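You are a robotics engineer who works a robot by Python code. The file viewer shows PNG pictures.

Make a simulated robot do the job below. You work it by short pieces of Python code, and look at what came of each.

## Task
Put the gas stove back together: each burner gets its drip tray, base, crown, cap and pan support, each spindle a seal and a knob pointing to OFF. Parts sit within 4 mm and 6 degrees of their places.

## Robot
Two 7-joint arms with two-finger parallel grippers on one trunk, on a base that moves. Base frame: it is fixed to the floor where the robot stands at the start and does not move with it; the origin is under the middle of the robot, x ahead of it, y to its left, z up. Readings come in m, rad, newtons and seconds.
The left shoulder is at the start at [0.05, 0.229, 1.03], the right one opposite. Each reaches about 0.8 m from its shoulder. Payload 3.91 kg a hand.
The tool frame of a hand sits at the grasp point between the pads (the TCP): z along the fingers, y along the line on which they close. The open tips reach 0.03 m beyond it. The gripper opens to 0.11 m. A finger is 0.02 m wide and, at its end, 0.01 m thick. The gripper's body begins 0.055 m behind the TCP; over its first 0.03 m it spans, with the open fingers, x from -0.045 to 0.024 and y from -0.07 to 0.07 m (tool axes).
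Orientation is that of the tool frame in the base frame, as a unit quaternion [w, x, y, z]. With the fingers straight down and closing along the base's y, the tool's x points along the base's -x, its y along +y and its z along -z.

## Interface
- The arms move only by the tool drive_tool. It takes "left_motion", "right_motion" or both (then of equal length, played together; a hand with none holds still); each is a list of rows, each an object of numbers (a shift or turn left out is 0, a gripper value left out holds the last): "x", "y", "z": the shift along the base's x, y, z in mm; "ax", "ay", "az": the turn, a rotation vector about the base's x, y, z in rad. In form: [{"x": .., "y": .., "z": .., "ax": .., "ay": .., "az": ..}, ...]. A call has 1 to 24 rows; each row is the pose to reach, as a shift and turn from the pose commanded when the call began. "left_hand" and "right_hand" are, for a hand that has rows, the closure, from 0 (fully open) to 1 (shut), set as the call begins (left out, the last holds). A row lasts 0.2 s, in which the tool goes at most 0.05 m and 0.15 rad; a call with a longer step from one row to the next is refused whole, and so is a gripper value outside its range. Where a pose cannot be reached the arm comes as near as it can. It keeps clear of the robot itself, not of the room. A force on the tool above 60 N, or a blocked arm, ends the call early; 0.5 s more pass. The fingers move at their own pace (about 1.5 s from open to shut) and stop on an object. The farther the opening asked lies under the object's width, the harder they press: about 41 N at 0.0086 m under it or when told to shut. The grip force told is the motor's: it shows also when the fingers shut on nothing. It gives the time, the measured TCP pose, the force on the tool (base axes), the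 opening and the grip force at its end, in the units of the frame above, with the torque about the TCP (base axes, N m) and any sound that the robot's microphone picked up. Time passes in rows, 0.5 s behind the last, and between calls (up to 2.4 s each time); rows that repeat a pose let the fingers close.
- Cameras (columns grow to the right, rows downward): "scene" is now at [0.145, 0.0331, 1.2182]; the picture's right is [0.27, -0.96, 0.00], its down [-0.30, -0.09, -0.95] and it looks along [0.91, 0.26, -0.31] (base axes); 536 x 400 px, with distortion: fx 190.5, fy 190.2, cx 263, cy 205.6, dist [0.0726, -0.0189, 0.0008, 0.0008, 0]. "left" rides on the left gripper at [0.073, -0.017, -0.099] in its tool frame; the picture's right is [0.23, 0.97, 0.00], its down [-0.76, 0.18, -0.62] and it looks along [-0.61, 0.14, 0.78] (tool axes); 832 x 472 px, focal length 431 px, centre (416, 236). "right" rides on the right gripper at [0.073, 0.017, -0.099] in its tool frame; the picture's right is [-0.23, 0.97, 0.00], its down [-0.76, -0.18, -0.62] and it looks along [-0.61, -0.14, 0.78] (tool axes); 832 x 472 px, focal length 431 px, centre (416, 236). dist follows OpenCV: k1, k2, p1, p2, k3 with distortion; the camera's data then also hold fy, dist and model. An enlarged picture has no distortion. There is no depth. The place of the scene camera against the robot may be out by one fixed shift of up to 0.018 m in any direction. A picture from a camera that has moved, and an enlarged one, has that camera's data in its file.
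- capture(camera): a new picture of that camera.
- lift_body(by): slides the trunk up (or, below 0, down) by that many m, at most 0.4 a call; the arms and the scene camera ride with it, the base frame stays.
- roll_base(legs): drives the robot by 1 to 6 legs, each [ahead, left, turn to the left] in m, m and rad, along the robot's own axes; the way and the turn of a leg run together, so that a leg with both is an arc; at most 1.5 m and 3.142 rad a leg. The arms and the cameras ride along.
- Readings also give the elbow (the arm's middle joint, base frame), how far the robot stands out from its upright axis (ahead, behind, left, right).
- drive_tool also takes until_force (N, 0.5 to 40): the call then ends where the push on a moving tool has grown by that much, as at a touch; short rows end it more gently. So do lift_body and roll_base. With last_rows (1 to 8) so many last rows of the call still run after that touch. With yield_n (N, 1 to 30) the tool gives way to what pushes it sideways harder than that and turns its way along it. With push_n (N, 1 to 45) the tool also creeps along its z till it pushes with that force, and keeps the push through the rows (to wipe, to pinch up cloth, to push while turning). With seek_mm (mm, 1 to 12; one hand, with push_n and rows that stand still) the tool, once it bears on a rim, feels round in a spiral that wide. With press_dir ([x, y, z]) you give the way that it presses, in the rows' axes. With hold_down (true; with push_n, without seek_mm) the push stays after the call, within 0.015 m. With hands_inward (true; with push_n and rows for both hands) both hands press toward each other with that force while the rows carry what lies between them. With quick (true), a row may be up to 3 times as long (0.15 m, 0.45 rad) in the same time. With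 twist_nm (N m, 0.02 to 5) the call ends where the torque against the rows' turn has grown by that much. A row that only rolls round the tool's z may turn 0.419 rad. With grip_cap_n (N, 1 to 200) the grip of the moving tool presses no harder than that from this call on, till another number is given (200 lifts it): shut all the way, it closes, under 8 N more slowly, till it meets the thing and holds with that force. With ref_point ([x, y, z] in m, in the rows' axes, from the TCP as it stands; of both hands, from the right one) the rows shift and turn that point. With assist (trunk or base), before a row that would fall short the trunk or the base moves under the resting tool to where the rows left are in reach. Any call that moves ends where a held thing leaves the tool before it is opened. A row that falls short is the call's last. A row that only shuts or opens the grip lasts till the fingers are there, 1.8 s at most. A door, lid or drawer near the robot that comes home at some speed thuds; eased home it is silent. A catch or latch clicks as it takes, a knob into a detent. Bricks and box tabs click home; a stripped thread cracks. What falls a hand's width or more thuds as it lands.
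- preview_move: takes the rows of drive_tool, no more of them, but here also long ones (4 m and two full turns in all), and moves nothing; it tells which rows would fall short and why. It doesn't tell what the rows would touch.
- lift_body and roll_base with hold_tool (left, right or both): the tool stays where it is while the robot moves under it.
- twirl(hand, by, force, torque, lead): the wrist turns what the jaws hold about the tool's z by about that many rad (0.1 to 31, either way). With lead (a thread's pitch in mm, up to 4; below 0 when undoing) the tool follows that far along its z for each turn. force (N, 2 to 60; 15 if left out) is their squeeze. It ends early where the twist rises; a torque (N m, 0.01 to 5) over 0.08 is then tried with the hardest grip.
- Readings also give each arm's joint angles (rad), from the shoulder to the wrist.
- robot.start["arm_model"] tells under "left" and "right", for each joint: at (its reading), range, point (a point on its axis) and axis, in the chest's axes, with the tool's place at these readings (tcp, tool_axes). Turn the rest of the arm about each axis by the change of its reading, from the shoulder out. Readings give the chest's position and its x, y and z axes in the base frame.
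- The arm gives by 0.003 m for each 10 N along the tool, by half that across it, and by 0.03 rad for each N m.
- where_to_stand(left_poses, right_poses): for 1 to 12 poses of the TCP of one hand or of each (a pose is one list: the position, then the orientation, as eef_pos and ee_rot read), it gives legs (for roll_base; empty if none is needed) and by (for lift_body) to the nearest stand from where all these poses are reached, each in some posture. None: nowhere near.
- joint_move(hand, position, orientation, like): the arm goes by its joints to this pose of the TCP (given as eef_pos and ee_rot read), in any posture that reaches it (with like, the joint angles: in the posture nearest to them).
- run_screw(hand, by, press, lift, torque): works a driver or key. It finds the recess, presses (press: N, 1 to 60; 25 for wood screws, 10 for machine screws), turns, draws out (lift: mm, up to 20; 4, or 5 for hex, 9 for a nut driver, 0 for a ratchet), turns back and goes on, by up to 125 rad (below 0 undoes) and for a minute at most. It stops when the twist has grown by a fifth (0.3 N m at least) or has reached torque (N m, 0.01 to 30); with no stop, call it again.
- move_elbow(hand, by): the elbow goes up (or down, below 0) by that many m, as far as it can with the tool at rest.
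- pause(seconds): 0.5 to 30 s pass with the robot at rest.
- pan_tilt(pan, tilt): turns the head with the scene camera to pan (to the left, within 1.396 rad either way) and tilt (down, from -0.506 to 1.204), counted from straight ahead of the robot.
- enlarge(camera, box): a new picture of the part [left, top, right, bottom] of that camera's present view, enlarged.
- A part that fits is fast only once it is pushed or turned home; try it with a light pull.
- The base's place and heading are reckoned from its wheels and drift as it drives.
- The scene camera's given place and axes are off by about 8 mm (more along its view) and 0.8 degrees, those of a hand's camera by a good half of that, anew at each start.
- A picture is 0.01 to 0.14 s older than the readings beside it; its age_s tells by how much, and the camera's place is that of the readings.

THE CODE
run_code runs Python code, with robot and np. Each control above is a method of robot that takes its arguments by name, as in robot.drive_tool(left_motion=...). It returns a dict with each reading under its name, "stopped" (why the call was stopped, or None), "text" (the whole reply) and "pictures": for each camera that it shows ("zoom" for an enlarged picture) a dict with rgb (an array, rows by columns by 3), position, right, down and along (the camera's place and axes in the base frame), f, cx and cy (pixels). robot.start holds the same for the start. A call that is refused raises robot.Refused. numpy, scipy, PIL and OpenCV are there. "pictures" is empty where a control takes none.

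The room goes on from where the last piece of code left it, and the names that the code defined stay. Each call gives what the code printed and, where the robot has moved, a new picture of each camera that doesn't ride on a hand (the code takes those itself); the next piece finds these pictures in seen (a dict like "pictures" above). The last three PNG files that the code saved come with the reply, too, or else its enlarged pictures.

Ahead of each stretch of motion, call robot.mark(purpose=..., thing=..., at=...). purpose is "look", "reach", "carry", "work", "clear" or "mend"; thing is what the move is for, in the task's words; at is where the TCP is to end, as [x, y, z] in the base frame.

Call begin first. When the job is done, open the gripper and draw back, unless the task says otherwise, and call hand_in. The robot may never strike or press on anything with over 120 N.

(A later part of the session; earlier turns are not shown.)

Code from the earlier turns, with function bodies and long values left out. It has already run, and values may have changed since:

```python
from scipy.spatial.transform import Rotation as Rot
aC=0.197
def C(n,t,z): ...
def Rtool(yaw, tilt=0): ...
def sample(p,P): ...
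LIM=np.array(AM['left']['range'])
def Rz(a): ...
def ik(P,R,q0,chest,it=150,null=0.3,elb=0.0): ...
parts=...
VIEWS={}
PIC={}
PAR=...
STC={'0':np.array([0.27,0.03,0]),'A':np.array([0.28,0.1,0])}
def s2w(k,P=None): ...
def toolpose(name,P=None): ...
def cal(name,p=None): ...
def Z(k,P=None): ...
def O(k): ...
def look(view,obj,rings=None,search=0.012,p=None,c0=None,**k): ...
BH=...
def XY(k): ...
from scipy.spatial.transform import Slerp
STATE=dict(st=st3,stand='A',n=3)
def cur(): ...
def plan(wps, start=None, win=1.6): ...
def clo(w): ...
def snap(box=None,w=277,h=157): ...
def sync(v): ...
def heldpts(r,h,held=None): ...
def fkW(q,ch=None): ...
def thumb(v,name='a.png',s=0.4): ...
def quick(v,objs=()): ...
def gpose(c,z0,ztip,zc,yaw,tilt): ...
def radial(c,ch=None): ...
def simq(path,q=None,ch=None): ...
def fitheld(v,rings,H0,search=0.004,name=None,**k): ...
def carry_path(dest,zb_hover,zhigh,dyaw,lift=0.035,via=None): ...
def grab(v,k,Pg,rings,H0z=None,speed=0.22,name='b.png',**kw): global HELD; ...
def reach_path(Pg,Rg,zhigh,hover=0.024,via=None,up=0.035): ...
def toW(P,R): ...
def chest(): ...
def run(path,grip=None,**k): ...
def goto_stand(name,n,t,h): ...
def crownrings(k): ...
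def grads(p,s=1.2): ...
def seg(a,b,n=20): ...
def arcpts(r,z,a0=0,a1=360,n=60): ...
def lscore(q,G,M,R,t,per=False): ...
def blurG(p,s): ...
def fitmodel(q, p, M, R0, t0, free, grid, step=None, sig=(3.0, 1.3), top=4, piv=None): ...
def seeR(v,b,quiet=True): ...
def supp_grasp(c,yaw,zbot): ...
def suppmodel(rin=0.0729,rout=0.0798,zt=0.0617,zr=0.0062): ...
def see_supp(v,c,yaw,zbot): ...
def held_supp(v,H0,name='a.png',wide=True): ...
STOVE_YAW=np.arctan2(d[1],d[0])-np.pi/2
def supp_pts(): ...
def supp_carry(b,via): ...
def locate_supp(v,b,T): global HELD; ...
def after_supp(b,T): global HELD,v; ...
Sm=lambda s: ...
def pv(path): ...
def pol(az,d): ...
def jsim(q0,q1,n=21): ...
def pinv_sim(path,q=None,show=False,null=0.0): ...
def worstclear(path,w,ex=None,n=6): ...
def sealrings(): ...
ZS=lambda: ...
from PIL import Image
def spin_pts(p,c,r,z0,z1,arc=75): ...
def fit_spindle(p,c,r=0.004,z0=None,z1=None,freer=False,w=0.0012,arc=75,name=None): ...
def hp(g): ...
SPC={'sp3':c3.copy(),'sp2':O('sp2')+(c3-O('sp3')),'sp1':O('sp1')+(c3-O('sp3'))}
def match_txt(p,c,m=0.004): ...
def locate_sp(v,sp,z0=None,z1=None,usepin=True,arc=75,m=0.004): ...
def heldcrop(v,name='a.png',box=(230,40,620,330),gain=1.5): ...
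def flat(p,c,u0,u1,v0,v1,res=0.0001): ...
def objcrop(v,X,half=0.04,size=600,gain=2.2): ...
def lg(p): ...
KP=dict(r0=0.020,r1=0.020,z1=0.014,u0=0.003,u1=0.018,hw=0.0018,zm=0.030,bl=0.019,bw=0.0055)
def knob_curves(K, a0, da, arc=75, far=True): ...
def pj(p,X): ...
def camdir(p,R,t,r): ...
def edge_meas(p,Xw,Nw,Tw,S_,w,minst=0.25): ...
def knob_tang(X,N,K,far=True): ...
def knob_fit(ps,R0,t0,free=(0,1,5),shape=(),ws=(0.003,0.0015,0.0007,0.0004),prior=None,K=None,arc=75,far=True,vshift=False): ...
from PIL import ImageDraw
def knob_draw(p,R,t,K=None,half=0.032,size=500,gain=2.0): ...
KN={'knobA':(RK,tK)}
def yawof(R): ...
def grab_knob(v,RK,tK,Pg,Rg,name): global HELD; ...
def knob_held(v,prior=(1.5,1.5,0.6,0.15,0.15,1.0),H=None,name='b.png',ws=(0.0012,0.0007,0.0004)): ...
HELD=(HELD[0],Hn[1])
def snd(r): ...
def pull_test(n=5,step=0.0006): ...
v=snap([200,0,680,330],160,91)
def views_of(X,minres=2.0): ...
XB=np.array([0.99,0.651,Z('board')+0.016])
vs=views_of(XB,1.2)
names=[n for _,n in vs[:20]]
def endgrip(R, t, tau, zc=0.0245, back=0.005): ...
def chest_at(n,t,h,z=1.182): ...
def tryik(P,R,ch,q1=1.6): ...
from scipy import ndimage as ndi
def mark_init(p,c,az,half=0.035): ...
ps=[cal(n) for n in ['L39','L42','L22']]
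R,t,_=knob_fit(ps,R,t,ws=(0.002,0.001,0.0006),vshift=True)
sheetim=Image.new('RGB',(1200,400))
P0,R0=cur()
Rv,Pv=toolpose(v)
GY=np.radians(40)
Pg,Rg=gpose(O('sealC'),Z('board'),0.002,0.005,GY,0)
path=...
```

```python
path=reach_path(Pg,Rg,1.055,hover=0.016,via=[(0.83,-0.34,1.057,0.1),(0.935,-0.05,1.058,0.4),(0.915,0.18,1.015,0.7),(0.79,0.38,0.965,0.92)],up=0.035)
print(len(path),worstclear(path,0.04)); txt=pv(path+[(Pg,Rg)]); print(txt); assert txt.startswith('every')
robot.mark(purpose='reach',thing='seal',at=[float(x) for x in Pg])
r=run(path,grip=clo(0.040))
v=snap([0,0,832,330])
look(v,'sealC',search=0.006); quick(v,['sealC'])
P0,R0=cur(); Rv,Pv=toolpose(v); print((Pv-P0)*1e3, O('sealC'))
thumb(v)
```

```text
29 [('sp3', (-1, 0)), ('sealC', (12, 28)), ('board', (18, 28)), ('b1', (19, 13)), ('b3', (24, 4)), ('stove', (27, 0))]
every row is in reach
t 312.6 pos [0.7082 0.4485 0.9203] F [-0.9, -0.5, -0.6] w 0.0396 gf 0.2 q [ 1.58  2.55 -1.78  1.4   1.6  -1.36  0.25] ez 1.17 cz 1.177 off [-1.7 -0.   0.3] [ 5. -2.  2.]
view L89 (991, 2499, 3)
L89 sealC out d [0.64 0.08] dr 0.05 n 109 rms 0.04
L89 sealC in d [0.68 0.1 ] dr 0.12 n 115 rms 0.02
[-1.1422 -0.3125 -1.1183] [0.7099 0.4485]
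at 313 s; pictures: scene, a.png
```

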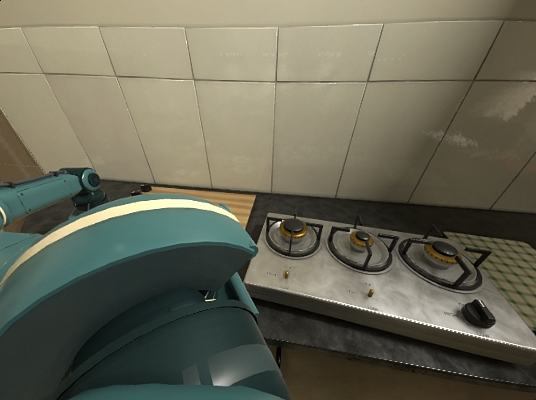

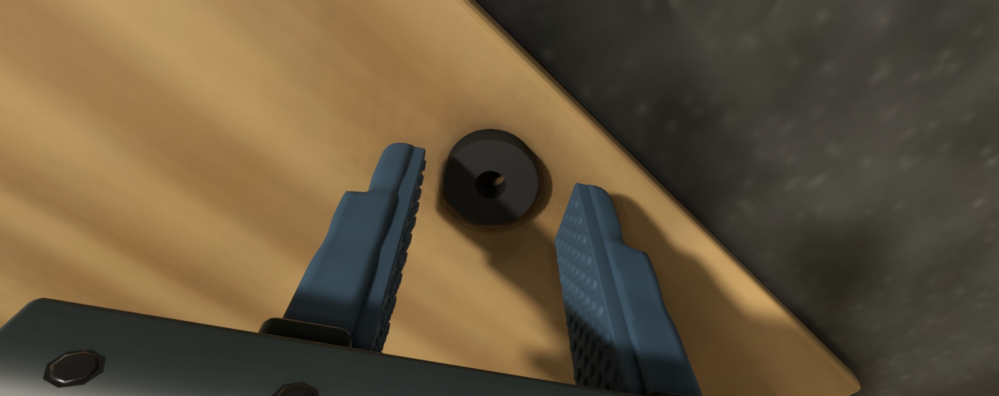

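```python
Pg,_=gpose(O('sealC'),Z('board'),0.0018,0.005,GY,0)
v=grab(v,'sealC',Pg,sealrings(),speed=0.16,grip_cap_n=32)
sync(v)
via=[(0.79,0.38,0.965,0.08),(0.905,0.19,1.015,0.3),(0.925,-0.02,1.056,0.55),(0.83,-0.20,1.056,0.85)]
path,Pe,Re=carry_path(SPC['sp2'],Z('stove')+0.026,1.05,np.radians(-50),via=via)
exs=heldpts(0.014,0.008)
print(len(path),worstclear(path,0.027,exs)); qe=pinv_sim(path); simq(path); print(pv(path))
for P,R in path: print(np.round(P,3))
```

```text
t 313.9 pos [0.7103 0.448  0.9041] F [-0.2, -0.2, -0.1] w 0.0396 gf 0.1 q [ 1.6   2.53 -1.82  1.37  1.59 -1.33  0.25] ez 1.16 cz 1.177 off [ 0.4 -0.5  0.3] [1. 2. 0.]
t 314.9 pos [0.7104 0.448  0.9039] F [-0.1, -0.6, -0.6] w 0.0257 gf 31.9 q [ 1.6   2.53 -1.82  1.37  1.59 -1.33  0.25] ez 1.16 cz 1.177 off [ 0.5 -0.5  0. ] [1. 1. 0.]
view L90 (1200, 1920, 3)
in hand: shift [-0.57 -0.49  1.3 ] tilt deg [0.03 0.27] inliers  126/149(-0.05) 143/145(0.11) 128/150(0.02) | at [ 1.41 -0.15 30.26]
28 [('board', (9, 0)), ('sp2', (11, 26)), ('b1', (24, 13)), ('stove', (26, 27)), ('b2', (27, 20)), ('b3', (90, 27))]
   pinv: end [ 1.39  0.84 -1.34  2.03  1.5  -1.71  1.7 ] err 0.000 margin 0.02 elbow low 1.14 dq 0.11
model: end q [ 1.49  0.86 -1.46  2.03  1.54 -1.64  1.71] margin 0.03 q4 1.38..2.13 elbow low 1.16 end 1.16 err 0.000 ('b1', 104)
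every row is in reach
[0.711 0.449 0.912]
[0.713 0.446 0.932]
[0.733 0.429 0.946]
[0.764 0.403 0.956]
[0.791 0.375 0.966]
[0.813 0.341 0.975]
[0.834 0.307 0.984]
[0.855 0.272 0.993]
[0.876 0.238 1.002]
[0.896 0.203 1.011]
[0.907 0.166 1.02 ]
[0.911 0.125 1.028]
[0.915 0.085 1.036]
[0.919 0.045 1.043]
[0.922 0.004 1.051]
[ 0.916 -0.034  1.056]
[ 0.898 -0.071  1.056]
[ 0.879 -0.107  1.056]
[ 0.86  -0.144  1.056]
[ 0.84  -0.18   1.056]
[ 0.809 -0.204  1.054]
[ 0.768 -0.215  1.05 ]
[ 0.751 -0.232  1.038]
[ 0.753 -0.252  1.02 ]
[ 0.753 -0.266  1.005]
[ 0.753 -0.267  0.997]
[ 0.753 -0.267  0.993]
[ 0.753 -0.267  0.991]
at 315 s; pictures: scene, b.png
```

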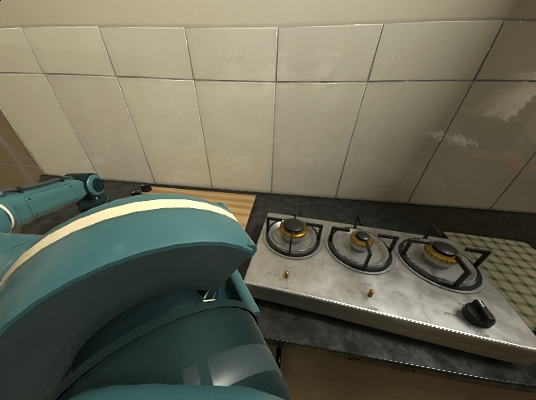

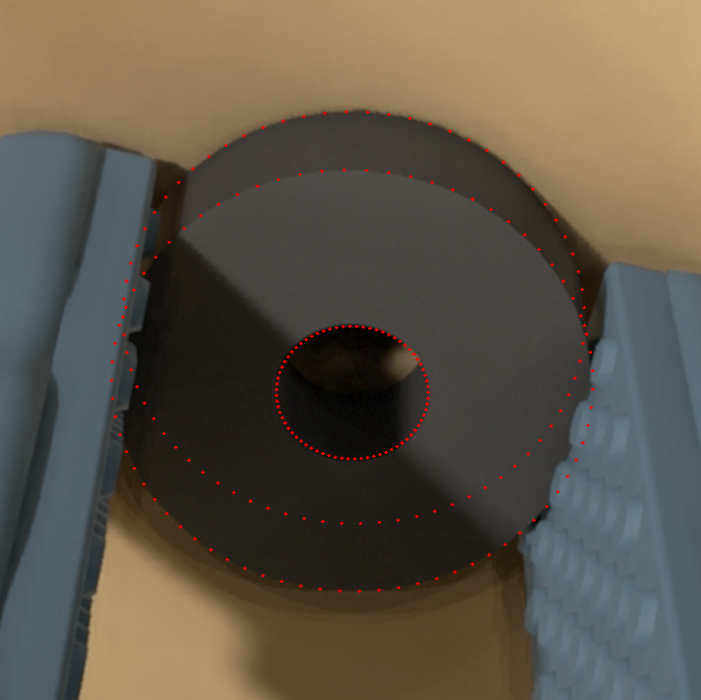

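```python
robot.mark(purpose='carry',thing='seal',at=[float(SPC['sp2'][0]),float(SPC['sp2'][1]),0.966])
r=run(path)
v=snap([200,0,680,330],160,91)
HELD=fitheld(v,sealrings(),HELD,name='b.png',tilt_sd=0.003,z_sd=0.0005)
X=locate_sp(v,'sp2',z1=Z('stove')+0.005)
P0,R0=cur(); Rv,Pv=toolpose(v); print((Pv-P0)*1e3)
heldcrop(v)
```

```text
t 321.2 pos [ 0.7548 -0.2675  0.9917] F [0.3, -0.5, 0.7] w 0.025 gf 29.5 q [ 1.43  0.85 -1.38  2.03  1.52 -1.68  1.7 ] ez 1.15 cz 1.176 off [ 1.4 -0.   0.4] [-7. -3.  1.]
view L91 (1711, 2491, 3)
in hand: shift [ 0.16  0.16 -0.29] tilt deg [-0.02  0.03] inliers  125/141(-0.04) 98/100(0.14) 144/150(0.01) | at [ 1.2  -0.13 30.55]
prints 4 camera shift [ 0.21 -1.12  0.49  2.95] res 0.02
spindle [ 752.21 -267.56] r 3.90 n 31/78 (arc 29) rms 0.066
  pin - print, mm [ 0.02 -0.18]
part - pin, mm [ 1.36 -1.75] bottom above stove 27.2 tilt mrad [0.9 5.1]
[ 0.5747 -1.5519  1.3531]
at 321 s; pictures: scene, b.png, a.png
```

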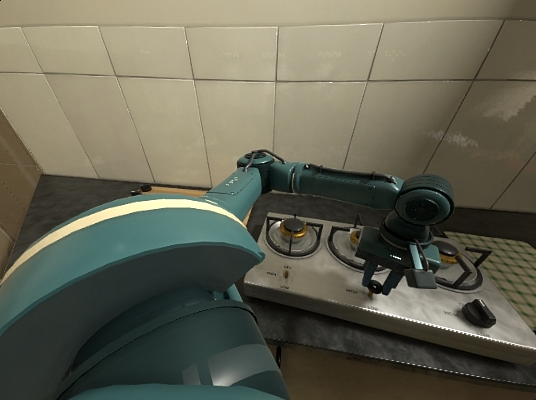

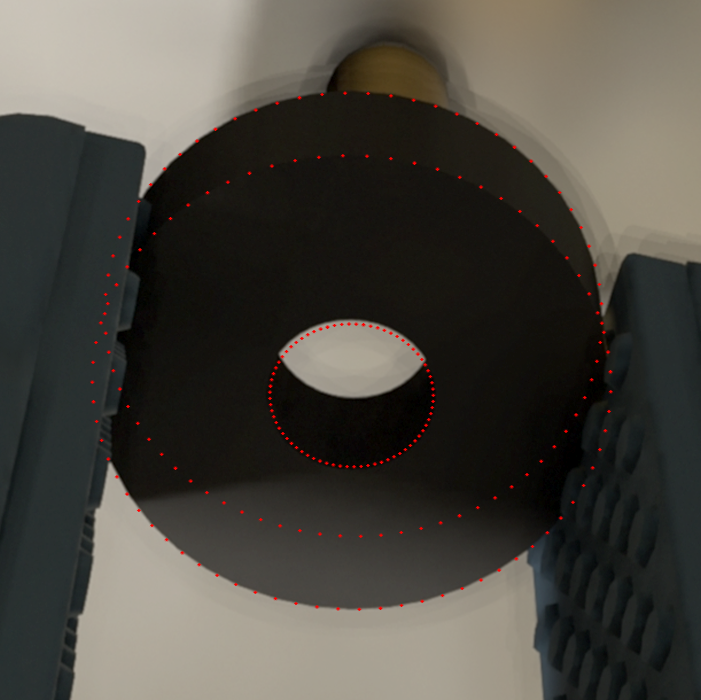

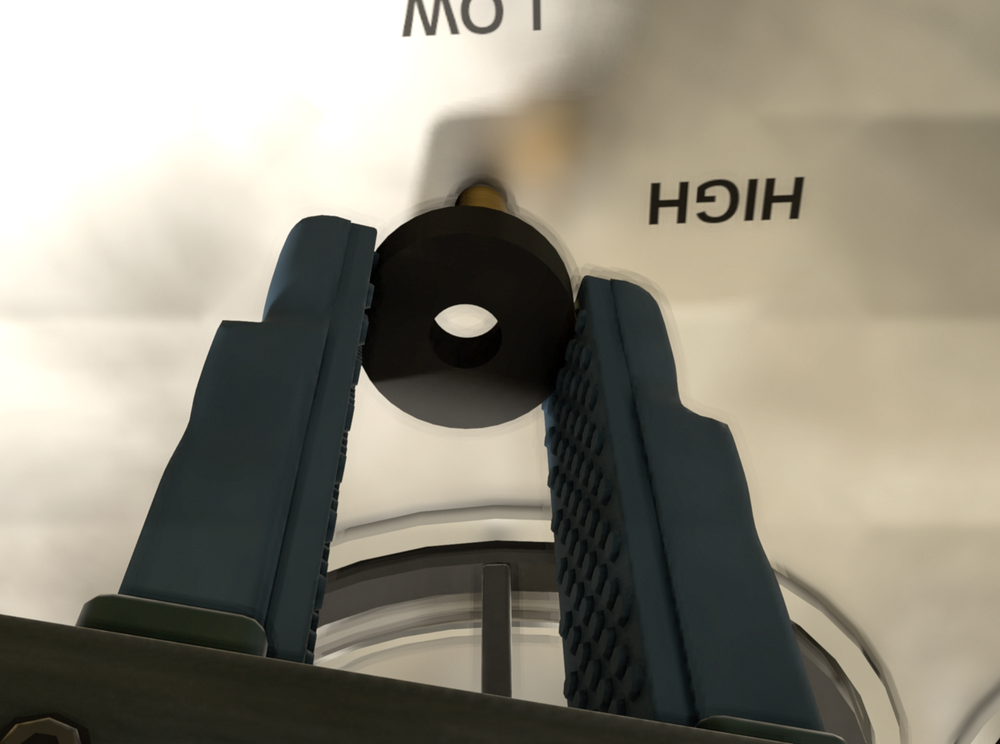

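```python
def approach(v,X,c,zb,corr=0.9):
    sync(v); P0,R0=cur(); d=np.r_[(c-X[:2])*corr,zb-X[2]]
    return run([(P0+d*[f1,f1,f2],R0) for f1,f2 in ((0.6,0.4),(1,0.75),(1,1))],until_force=4)
def slide_on(v,X,c,zseat,force=6,over=0.002,corr=0.8):
    sync(v); P0,R0=cur(); d=np.r_[(c-X[:2])*corr,0]; D=X[2]-zseat+over
    zs=[0.001,0.003]; 
    while zs[-1]<D-0.005: zs.append(zs[-1]+0.0045)
    zs.append(D)
    return run([(P0+d-[0,0,z],R0) for z in zs],until_force=force)
r=approach(v,X,SPC['sp2'],Z('stove')+0.0228)
v=snap([200,0,680,330],160,91)
X=locate_sp(v,'sp2',usepin=False)
if np.linalg.norm(X[:2]-SPC['sp2'])<0.0015:
    robot.mark(purpose='work',thing='seal',at=[float(SPC['sp2'][0]),float(SPC['sp2'][1]),0.966])
    r=slide_on(v,X,SPC['sp2'],Z('stove')+0.0008); print(snd(r))
    v=snap([200,0,680,330],160,91)
    HELD=fitheld(v,sealrings(),HELD,name='b.png',tilt_sd=0.01,z_sd=0.0005)
    X=locate_sp(v,'sp2',usepin=False)
heldcrop(v)
```

```text
t 322.3 pos [ 0.7518 -0.265   0.9888] F [0.1, -0.5, -1.1] w 0.025 gf 29.8 q [ 1.42  0.86 -1.38  2.05  1.51 -1.68  1.71] ez 1.15 cz 1.176 off [-1.5  2.4  0.4] [-1. -3.  2.]
view L92 (1711, 2491, 3)
prints 4 camera shift [-0.   -0.11 -0.41  2.24] res 0.02
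part - pin, mm [-1.06  1.12] bottom above stove 22.3 tilt mrad [0.9 5.6]
at 322 s; pictures: scene, a.png
```

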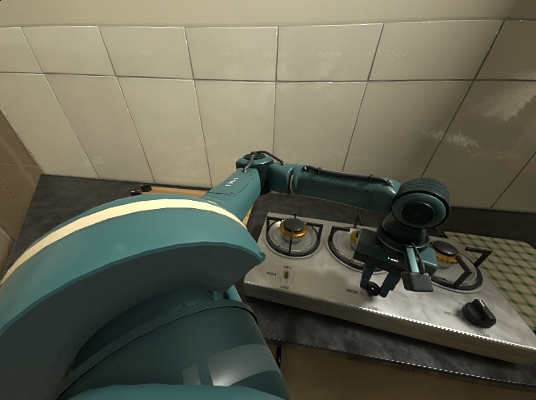

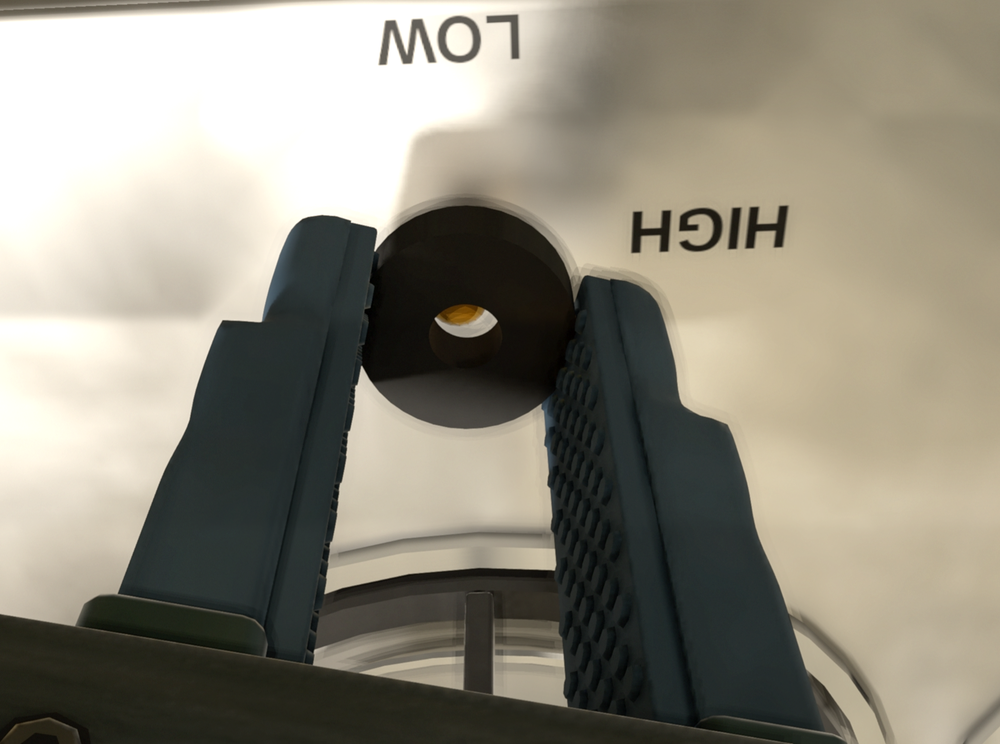

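```python
robot.mark(purpose='work',thing='seal',at=[float(SPC['sp2'][0]),float(SPC['sp2'][1]),0.966])
r=slide_on(v,X,SPC['sp2'],Z('stove')+0.0008,corr=0.55); print(snd(r))
v=snap([200,0,680,330],160,91)
HELD=fitheld(v,sealrings(),HELD,name='b.png',tilt_sd=0.01,z_sd=0.0005)
X=locate_sp(v,'sp2',usepin=False)
heldcrop(v)
```

```text
t 323.6 pos [ 0.7514 -0.2651  0.9847] F [-0.7, -0.7, 0.3] w 0.025 gf 29.7 q [ 1.41  0.86 -1.38  2.05  1.5  -1.67  1.71] ez 1.15 cz 1.176 off [-1.3  1.7 20.3] [-1. -3.  1.]
   >> stopped in row 4 (left hand): the force on the tool changed by as much as was asked; the commanded pose now lies on the row's line, as far along as the tool got
[]
view L93 (1711, 2491, 3)
in hand: shift [-0.01  0.02 -0.51] tilt deg [-0.26  0.09] inliers  72/106(-0.03) 68/92(-0.06) 18/25(-0.07) | at [ 4.31 -1.01 31.03]
prints 4 camera shift [ 0.87 -0.9   0.32  1.8 ] res 0.02
part - pin, mm [-3.98  0.37] bottom above stove 19.3 tilt mrad [4.  7.2]
at 324 s; pictures: scene, b.png, a.png
```

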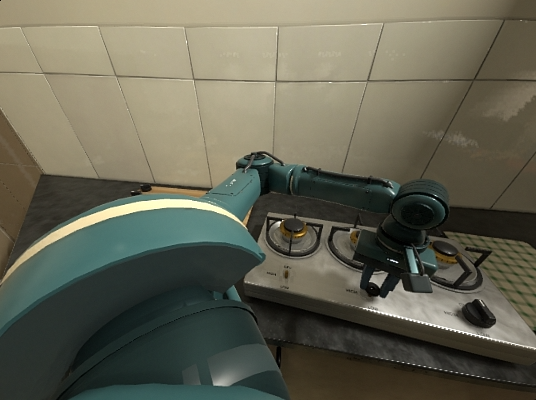

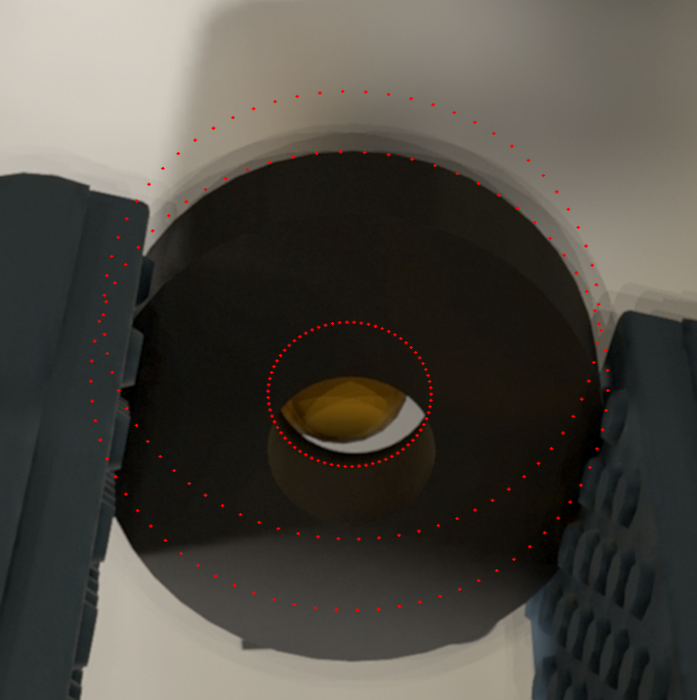

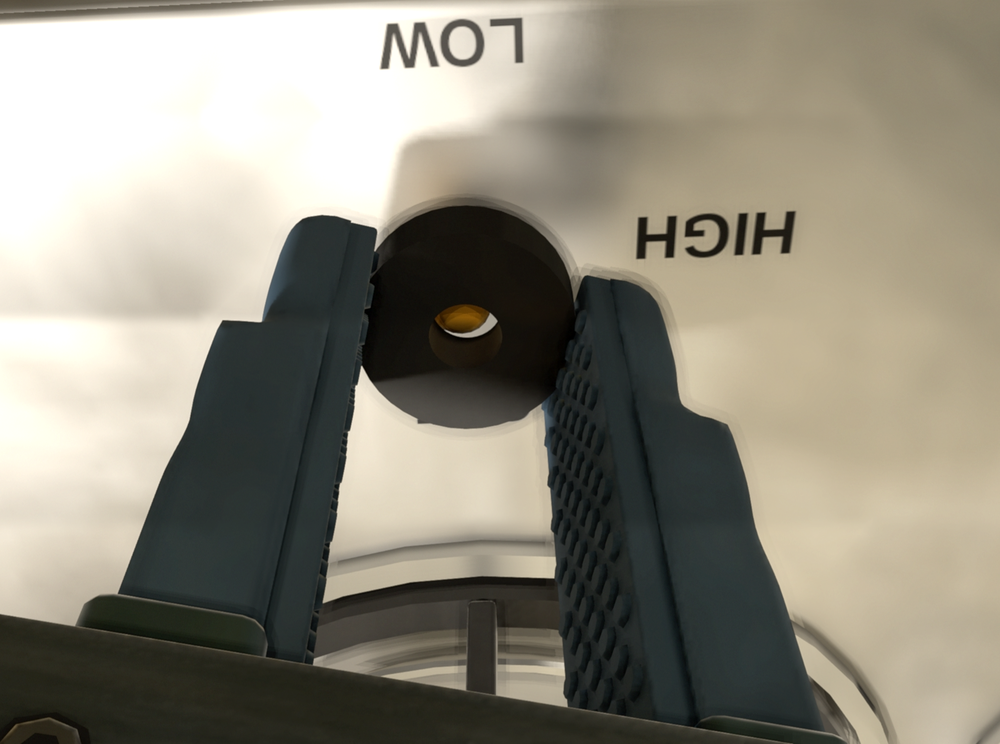

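```python
HELD=(HELD[0],np.array([0.0012,-0.00013,0.03055]))
Hn=fitheld(v,sealrings(),HELD,search=0.001,name='b.png',tilt_sd=0.003,z_sd=0.0003)
X=locate_sp(v,'sp2',usepin=False)
def slide_on(v,X,c,zseat,force=6,over=0.002,corr=0.8,z0=(0.0003,0.002)):
    sync(v); P0,R0=cur(); d=np.r_[(c-X[:2])*corr,0]; D=X[2]-zseat+over
    zs=list(z0)
    while zs[-1]<D-0.005: zs.append(zs[-1]+0.0045)
    zs.append(D)
    return run([(P0+d-[0,0,z],R0) for z in zs],until_force=force)
r=slide_on(v,X,SPC['sp2'],Z('stove')+0.0008,corr=1.0,force=8,z0=(0.0,0.0012,0.0035)); print(snd(r))
v=snap([200,0,680,330],160,91)
Hn=fitheld(v,sealrings(),HELD,search=0.001,name='b.png',tilt_sd=0.01,z_sd=0.0005)
X=locate_sp(v,'sp2',usepin=False)
heldcrop(v)
```

```text
in hand: shift [ 0.01 -0.02 -0.03] tilt deg [0.02 0.  ] inliers  121/139(-0.01) 74/94(0.00) 144/150(0.00) | at [ 1.21 -0.15 30.58]
prints 4 camera shift [ 0.    0.   -0.    1.86] res 0.02
part - pin, mm [-0.77  0.71] bottom above stove 19.8 tilt mrad [4.  7.2]
t 325.4 pos [ 0.753  -0.2667  0.9665] F [-1.6, -1.2, 7.0] w 0.025 gf 29.7 q [ 1.37  0.86 -1.4   2.04  1.46 -1.64  1.7 ] ez 1.14 cz 1.174 off [-0.1  0.6  2.1] [-3.  1. -1.]
[]
view L94 (1711, 2491, 3)
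in hand: shift [-0.29  0.59 -0.13] tilt deg [0.32 0.03] inliers  120/140(-0.02) 66/107(0.01) 135/150(0.00) | at [ 1.2  -0.14 30.68]
prints 4 camera shift [ 0.27 -0.58  0.03  1.66] res 0.02
part - pin, mm [0.19 0.12] bottom above stove 0.8 tilt mrad [6.3 8.1]
at 325 s; pictures: scene, b.png, a.png
```

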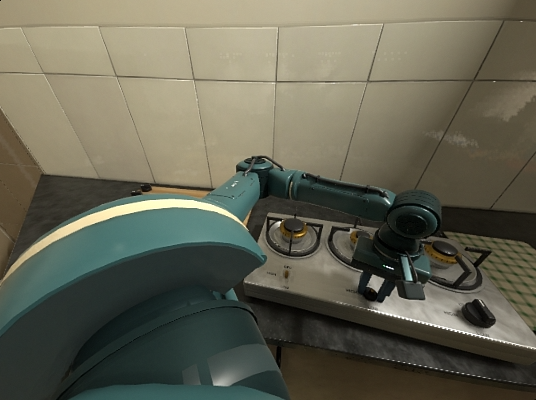

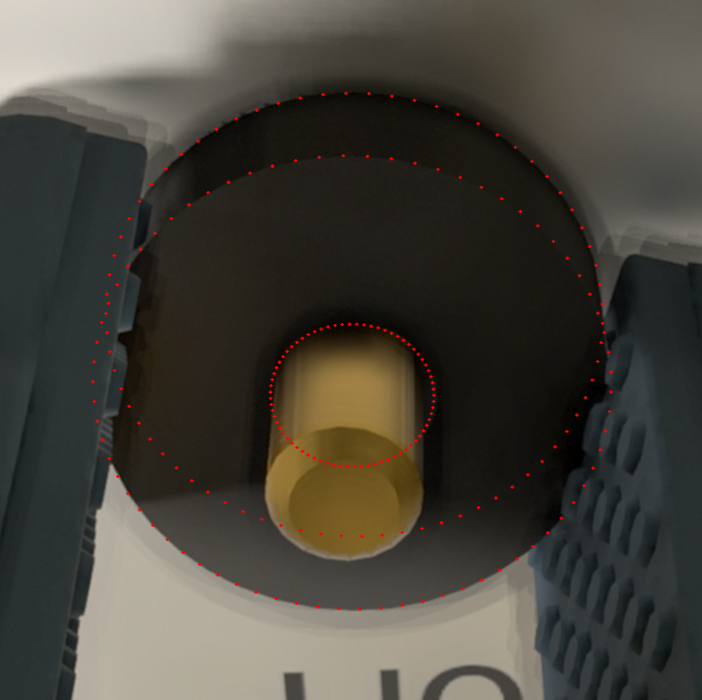

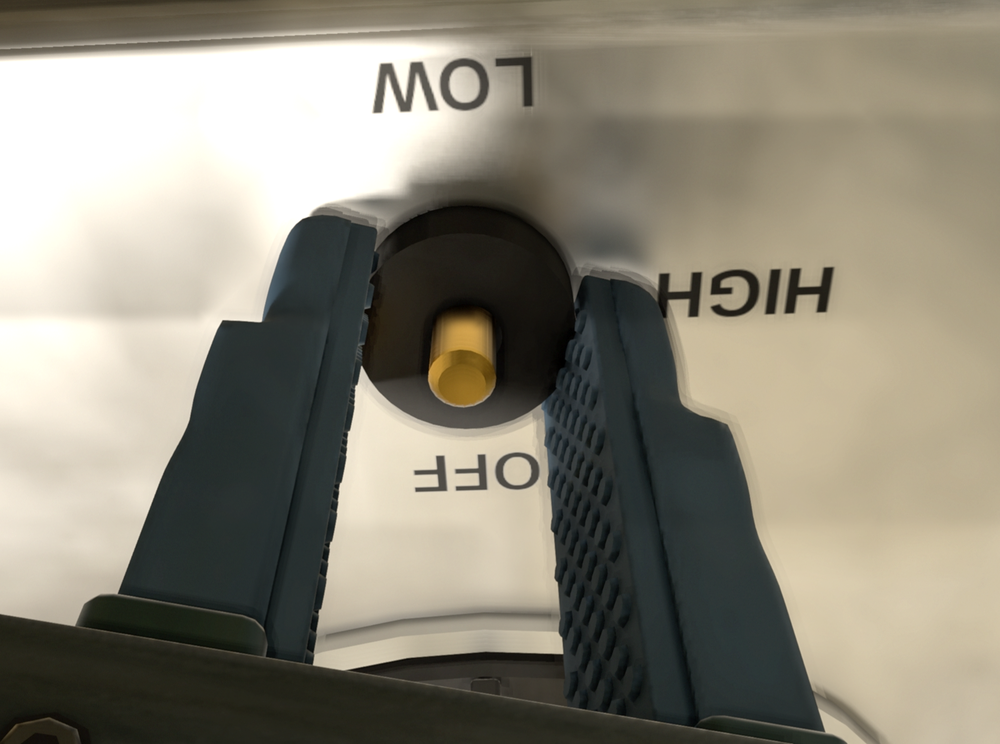

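```python
BH['sp2']=[(0.004,0.021),(0.014,0.008)]
NC,TC_,HC=0.291,0.165,-66
chC=chest_at(NC,TC_,HC,1.177); chB=chest()
for nm_,(R,t),tau in (('B',KN['knobB'],20),('C',KN['knobC'],22),('s2',(Rz(STOVE_YAW),np.r_[SPC['sp2'],Z('stove')+0.008]),20),('s1',(Rz(STOVE_YAW),np.r_[SPC['sp1'],Z('stove')+0.008]),22)):
    P,Rg=endgrip(R,t,tau); q,err=tryik(P,Rg,chC); print(nm_,np.round(q,2),round(err,4))
GY=np.radians(20)
PC=np.r_[O('sealB')+[-0.02,-0.02],1.06]; RC=Rtool(GY,0)
dR=Rz(chB[1]-chC[1]); PB=chB[0]+dR@(PC-chC[0]); PB[2]=1.06; RB=dR@RC
print(PB, np.degrees(chB[1]-chC[1]))
P0,R0=cur(); Rv,Pv=toolpose(v); print((Pv-P0)*1e3)
STATE['pose']=(0.5*(P0+Pv)+[0,0,0],R0); P0=Pv.copy()
sl=Slerp([0,1],Rot.from_matrix([R0,RB]))
path=[(P0+[0,0,0.0005],R0)]+plan([(P0+[0,0,0.035],R0,0.6),(np.r_[P0[:2]+[0.02,0.03],1.052],sl(0.1).as_matrix(),1),(np.r_[0.90,-0.08,1.06],sl(0.6).as_matrix(),1),(PB,RB,1)],start=(P0,R0))
print(len(path),worstclear(path,0.04)); qe=pinv_sim(path); print(pv(path))
for P,R in path: print(np.round(P,3))
# the hand's sweep during the roll
sw=[]
for f in np.linspace(0,1,15):
    c=chB[0]+(chC[0]-chB[0])*f; Rr=Rz((chC[1]-chB[1])*f); P=c+Rr@(PB-chB[0]); P[2]=1.06; sw.append((P,Rr@RB))
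print(worstclear(sw,0.04))
print(r['right_eef_pos'],r['right_elbow'])
thumb(v)
```

```text
B [ 1.62  2.16 -1.84  1.2   1.46 -1.04  0.5 ] 0.0
C [ 1.57  1.82 -1.98  0.73  1.62 -1.    0.73] 0.0
s2 [ 1.55  0.29 -1.55  0.83  1.54 -1.22  0.03] 0.0
s1 [ 1.54  0.95 -1.56  1.82  1.41 -1.2   0.39] 0.0
[0.9723 0.2029 1.06  ] 14.078685714954114
[0.2712 0.0925 1.7625]
16 [('stove', (2, 0)), ('sp2', (5, 0)), ('b2', (27, 0)), ('b1', (29, 6)), ('board', (65, 0)), ('b3', (80, 0))]
   pinv: end [ 1.48  1.77 -1.26  1.32  1.53 -1.79  0.85] err 0.000 margin 0.20 elbow low 1.14 dq 0.12
every row is in reach
[ 0.753 -0.267  0.967]
[ 0.753 -0.267  0.975]
[ 0.756 -0.263  1.001]
[ 0.768 -0.246  1.034]
[ 0.79  -0.217  1.052]
[ 0.818 -0.181  1.055]
[ 0.847 -0.145  1.057]
[ 0.876 -0.11   1.058]
[ 0.899 -0.071  1.06 ]
[ 0.913 -0.028  1.06 ]
[0.925 0.017 1.06 ]
[0.936 0.061 1.06 ]
[0.947 0.106 1.06 ]
[0.959 0.15  1.06 ]
[0.969 0.189 1.06 ]
[0.972 0.203 1.06 ]
[('wall', (117, 10)), ('sealB', (150, 12)), ('board', (158, 0)), ('stove', (165, 0)), ('b1', (171, 0)), ('knobB', (234, 14))]
[0.565, -0.4883, 1.3576] [0.3081, -0.5388, 1.4039]
at 325 s; pictures: scene, a.png
```

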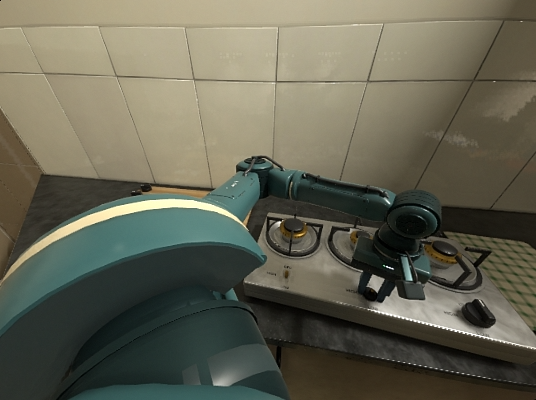

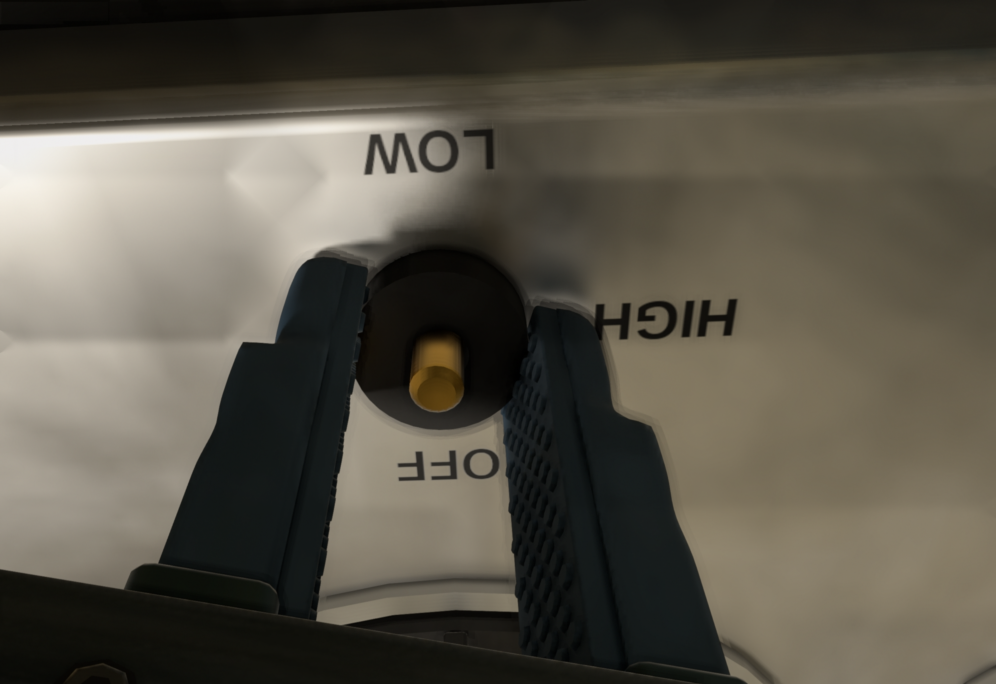

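```python
PB[2]=1.005
path=[(P0+[0,0,0.0005],R0)]+plan([(P0+[0,0,0.035],R0,0.6),(np.r_[P0[:2]+[0.02,0.03],1.052],sl(0.1).as_matrix(),1),(np.r_[0.915,-0.05,1.06],sl(0.6).as_matrix(),1),(np.r_[0.945,0.07,1.045],sl(0.8).as_matrix(),1),(PB,RB,1)],start=(P0,R0))
print(len(path),worstclear(path,0.04)); qe=pinv_sim(path); txt=pv(path); print(txt); assert txt.startswith('every')
robot.mark(purpose='reach',thing='seal',at=[float(O('sealB')[0]),float(O('sealB')[1]),0.904])
r=run(path,grip=clo(0.040))
assert not r['stopped']
r=goto_stand('C',NC,TC_,HC)
v=snap([0,0,832,330])
thumb(v)
```

```text
16 [('stove', (2, 0)), ('sp2', (5, 0)), ('b1', (24, 10)), ('b2', (27, 0)), ('board', (65, 0)), ('b3', (80, 0))]
   pinv: end [ 1.41  1.8  -1.39  1.35  1.6  -1.6   0.86] err 0.000 margin 0.20 elbow low 1.14 dq 0.13
every row is in reach
t 329.0 pos [0.9714 0.203  1.0028] F [1.3, 0.0, 0.1] w 0.0401 gf 0.2 q [ 1.32  1.8  -1.33  1.35  1.62 -1.59  0.86] ez 1.19 cz 1.172 off [-0.8  0.1 -2.2] [ 4.  7. -2.]
leg [-0.321  0.188 -0.246]
stopped None | pos [0.9534, 0.4073, 1.0028] F [-0.7, 0.0, 0.0] T [0.02, 0.0, -0.01] w 0.0401 gf 0.0
   q [1.325, 1.799, -1.332, 1.356, 1.621, -1.59, 0.864] elbow [0.6813, 0.5331, 1.188] chest [0.2495, 0.2177, 1.1717] t 331.5
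[0.252, 0.2173, -0.94]
view L95 (991, 2499, 3)
at 331 s; pictures: scene, a.png
```

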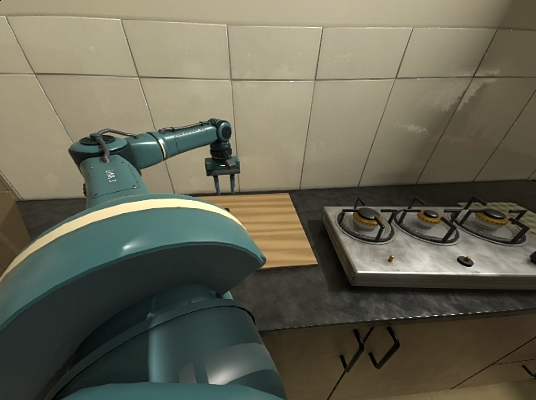

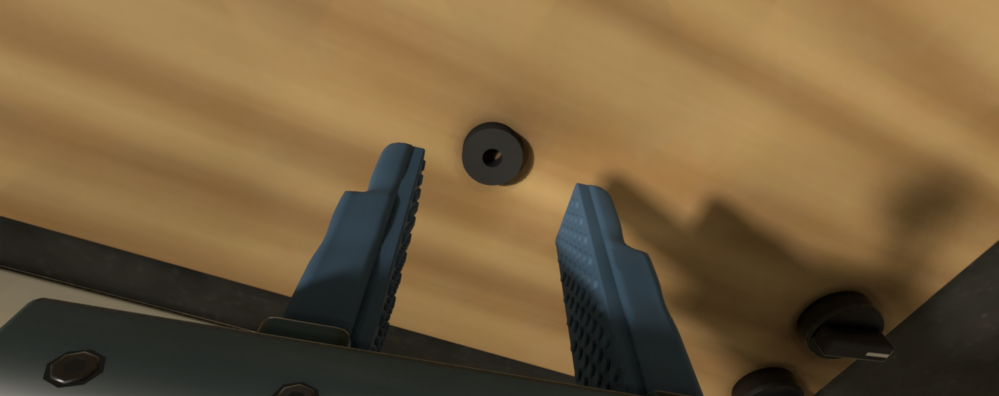

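```python
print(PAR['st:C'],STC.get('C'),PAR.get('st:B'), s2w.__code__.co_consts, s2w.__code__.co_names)
res=look(v,'sealB',search=0.015)
p=cal(v)
init=mark_init(p,KN['knobB'][1][:2],yawof(KN['knobB'][0])); print(init and (init[1],np.degrees(yawof(init[0]))))
R,t=init if init else KN['knobB']
R,t,_=knob_fit([p],R,t,ws=(0.004,0.002,0.001,0.0006)); print((t-KN['knobB'][1])*1e3,np.degrees(yawof(R)-yawof(KN['knobB'][0])))
knob_draw(p,R,t,size=600,half=0.05).save('a.png')
print(res)
```

```text
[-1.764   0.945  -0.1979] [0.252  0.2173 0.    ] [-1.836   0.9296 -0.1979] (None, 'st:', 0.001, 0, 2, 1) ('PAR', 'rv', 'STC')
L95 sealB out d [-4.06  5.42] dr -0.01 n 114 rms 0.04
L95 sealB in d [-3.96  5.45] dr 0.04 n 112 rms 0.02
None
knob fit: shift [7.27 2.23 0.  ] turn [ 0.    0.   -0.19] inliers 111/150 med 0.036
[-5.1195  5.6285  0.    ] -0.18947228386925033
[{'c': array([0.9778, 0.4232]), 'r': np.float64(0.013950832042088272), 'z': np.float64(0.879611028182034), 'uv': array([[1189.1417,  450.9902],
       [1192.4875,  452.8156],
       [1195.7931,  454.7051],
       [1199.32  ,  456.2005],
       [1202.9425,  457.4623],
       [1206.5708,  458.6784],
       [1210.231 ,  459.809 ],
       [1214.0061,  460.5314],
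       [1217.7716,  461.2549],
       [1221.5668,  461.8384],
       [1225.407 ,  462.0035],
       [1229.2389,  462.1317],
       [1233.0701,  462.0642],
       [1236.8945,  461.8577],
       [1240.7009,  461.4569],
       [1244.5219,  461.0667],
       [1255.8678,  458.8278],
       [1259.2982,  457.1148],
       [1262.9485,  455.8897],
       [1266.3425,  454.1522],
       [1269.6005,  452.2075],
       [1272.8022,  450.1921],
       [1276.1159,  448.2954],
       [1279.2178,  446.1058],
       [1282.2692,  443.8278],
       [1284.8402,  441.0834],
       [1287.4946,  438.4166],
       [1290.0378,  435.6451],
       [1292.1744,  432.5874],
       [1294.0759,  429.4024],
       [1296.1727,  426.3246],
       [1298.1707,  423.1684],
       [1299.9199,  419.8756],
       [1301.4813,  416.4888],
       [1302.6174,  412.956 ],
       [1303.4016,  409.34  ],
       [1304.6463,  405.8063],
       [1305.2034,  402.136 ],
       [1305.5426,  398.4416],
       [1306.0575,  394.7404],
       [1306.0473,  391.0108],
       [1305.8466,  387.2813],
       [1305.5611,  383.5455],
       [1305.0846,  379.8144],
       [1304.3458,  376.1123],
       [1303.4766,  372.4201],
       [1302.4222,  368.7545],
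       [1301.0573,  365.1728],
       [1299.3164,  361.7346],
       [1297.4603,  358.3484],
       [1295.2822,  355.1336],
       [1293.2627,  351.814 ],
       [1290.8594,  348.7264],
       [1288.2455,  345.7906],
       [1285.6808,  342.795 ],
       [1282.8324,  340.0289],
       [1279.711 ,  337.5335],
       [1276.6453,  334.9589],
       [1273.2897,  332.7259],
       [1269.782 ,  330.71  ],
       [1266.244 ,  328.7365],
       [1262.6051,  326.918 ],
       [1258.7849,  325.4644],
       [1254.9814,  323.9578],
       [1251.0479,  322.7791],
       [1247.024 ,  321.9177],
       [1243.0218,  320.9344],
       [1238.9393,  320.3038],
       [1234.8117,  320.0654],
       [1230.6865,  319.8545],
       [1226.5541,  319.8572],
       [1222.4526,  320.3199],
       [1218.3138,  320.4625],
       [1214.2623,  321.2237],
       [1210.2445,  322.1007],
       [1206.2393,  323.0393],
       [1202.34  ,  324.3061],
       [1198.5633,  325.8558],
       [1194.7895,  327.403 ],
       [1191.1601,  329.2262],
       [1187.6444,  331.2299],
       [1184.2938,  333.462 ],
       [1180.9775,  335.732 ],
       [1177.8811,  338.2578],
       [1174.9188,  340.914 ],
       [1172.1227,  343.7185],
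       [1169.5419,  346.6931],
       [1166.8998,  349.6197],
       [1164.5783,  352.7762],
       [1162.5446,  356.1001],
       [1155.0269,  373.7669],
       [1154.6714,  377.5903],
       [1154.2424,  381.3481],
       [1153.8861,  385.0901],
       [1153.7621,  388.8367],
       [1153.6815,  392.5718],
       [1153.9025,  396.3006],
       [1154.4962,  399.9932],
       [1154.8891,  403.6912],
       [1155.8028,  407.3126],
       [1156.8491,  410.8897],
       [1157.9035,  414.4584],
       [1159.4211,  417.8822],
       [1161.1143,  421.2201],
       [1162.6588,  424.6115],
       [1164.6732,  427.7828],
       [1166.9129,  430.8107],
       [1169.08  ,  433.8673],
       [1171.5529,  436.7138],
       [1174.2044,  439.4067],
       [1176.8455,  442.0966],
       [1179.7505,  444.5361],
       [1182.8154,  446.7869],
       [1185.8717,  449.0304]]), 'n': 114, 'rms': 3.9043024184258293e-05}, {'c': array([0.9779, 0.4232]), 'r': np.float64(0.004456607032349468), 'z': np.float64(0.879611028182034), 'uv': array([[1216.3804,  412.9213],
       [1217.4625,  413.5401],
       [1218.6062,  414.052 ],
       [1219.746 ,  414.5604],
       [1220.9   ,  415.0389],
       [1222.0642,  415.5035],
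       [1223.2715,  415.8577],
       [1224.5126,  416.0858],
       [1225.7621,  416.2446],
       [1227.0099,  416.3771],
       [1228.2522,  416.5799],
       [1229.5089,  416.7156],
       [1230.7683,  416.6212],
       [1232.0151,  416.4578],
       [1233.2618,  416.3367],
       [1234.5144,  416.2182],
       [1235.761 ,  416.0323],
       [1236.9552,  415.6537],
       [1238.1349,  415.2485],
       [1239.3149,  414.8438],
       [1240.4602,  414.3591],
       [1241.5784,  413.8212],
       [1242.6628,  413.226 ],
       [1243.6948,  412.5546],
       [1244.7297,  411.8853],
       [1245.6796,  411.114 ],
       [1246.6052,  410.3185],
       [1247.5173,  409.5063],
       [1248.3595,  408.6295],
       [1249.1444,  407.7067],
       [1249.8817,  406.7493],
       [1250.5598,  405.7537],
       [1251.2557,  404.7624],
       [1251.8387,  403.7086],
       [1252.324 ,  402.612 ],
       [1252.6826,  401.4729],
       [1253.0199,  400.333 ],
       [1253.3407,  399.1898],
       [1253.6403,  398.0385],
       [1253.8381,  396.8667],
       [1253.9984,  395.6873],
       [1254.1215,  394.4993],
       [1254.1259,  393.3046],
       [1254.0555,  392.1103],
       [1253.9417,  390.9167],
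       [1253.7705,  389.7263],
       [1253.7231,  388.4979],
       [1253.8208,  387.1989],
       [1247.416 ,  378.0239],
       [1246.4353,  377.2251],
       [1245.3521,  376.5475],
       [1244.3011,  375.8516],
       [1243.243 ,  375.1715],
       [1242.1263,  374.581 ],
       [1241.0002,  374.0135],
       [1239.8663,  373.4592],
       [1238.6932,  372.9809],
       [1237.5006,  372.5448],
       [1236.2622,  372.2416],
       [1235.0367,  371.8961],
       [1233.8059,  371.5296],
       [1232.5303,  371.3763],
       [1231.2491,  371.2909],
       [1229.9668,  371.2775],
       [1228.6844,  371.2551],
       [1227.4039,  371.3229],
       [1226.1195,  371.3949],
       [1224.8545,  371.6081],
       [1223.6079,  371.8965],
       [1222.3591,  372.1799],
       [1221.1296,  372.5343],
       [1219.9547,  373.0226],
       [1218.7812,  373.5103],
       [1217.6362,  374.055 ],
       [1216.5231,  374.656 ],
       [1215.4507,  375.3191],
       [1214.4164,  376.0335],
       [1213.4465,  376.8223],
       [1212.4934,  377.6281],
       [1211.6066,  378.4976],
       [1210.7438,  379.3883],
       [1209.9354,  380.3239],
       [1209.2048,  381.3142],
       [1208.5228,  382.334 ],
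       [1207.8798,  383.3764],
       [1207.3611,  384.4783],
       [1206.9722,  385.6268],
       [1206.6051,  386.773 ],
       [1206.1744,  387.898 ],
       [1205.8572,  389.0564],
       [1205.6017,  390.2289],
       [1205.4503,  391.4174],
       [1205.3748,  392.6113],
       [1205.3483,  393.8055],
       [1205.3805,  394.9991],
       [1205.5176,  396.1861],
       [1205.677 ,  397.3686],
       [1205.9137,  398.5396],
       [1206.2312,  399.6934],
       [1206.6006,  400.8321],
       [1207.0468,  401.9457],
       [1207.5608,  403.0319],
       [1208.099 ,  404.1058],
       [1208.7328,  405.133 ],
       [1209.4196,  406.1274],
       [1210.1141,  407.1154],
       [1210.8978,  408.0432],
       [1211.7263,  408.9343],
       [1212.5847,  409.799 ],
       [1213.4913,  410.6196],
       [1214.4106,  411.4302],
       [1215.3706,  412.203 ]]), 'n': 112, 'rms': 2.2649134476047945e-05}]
at 331 s; pictures: a.png
```

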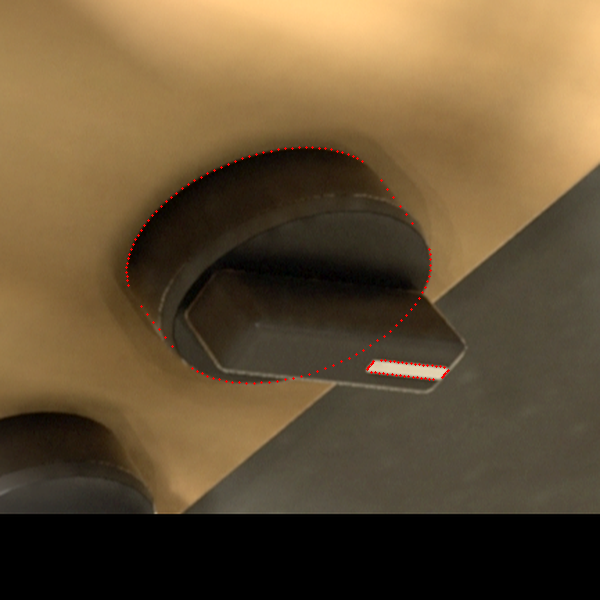

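```python
SOBS=[(O('sealB').copy(),np.array([-4.01,5.43]),0.5),(KN['knobB'][1][:2].copy(),(t-KN['knobB'][1])[:2]*1e3,0.7)]
ST0=PAR['st:C'].copy()
def fix_stand():
    c=STC['C'][:2]; A=[];b=[]
    for X,d,sd in SOBS:
        L=X-c; A+= [np.array([1,0,-L[1]])/sd,np.array([0,1,L[0]])/sd]; b+=list(-d/sd)
    A+=list(np.diag([1/4,1/4,1/6])); b+=[0,0,0]
    x=np.linalg.lstsq(np.array(A),np.array(b),rcond=None)[0]; PAR['st:C']=ST0+x; print('stand fix',np.round(x,2))
fix_stand()
_=look(v,'sealB',search=0.004)
sync(v)
Pg,Rg=gpose(O('sealB'),Z('board'),0.002,0.005,GY,0)
P0,R0=cur(); print(P0,Pg)
path=plan([(Pg+[0,0,0.035],Rg,0.9),(Pg+[0,0,0.015],Rg,0.3)],win=1.3)
print(len(path),worstclear(path,0.04)); qe=pinv_sim(path+[(Pg,Rg)]); print(pv(path+[(Pg,Rg)]))
r=run(path)
v=snap([100,0,760,330],208,118)
_=look(v,'sealB',search=0.006); quick(v,[])
P0,R0=cur(); Rv,Pv=toolpose(v); print((Pv-P0)*1e3, O('sealB'),PAR['v:'+v])
thumb(v)
```

```text
stand fix [ 3.01 -1.99 -4.83]
L95 sealB out d [-0.06 -0.09] dr -0.01 n 114 rms 0.04
L95 sealB in d [ 0.03 -0.06] dr 0.04 n 112 rms 0.02
[0.9555 0.4012 1.0028] [0.9819 0.4178 0.904 ]
5 [('sealB', (11, 4)), ('board', (17, 4)), ('wall', (94, 3)), ('knobB', (151, 4)), ('knobC', (163, 4)), ('stove', (307, 4))]
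   pinv: end [ 1.24  1.69 -1.58  1.15  1.75 -1.28  0.73] err 0.000 margin 0.46 elbow low 1.18 dq 0.10
every row is in reach
t 333.0 pos [0.9813 0.4175 0.9195] F [0.1, 0.2, 0.0] w 0.0401 gf 0.1 q [ 1.23  1.71 -1.52  1.17  1.73 -1.32  0.74] ez 1.18 cz 1.171 off [-0.6 -0.3  0.5] [ 0. -2.  6.]
view L96 (1320, 2640, 3)
L96 sealB out d [-0.42 -0.84] dr -0.01 n 97 rms 0.04
L96 sealB in d [-0.38 -0.85] dr 0.12 n 120 rms 0.02
[-0.8746  0.0794 -0.015 ] [0.9819 0.4178] [ 0.4456  0.891  -0.1575  0.0612  0.0122  0.0015]
at 333 s; pictures: scene, a.png
```

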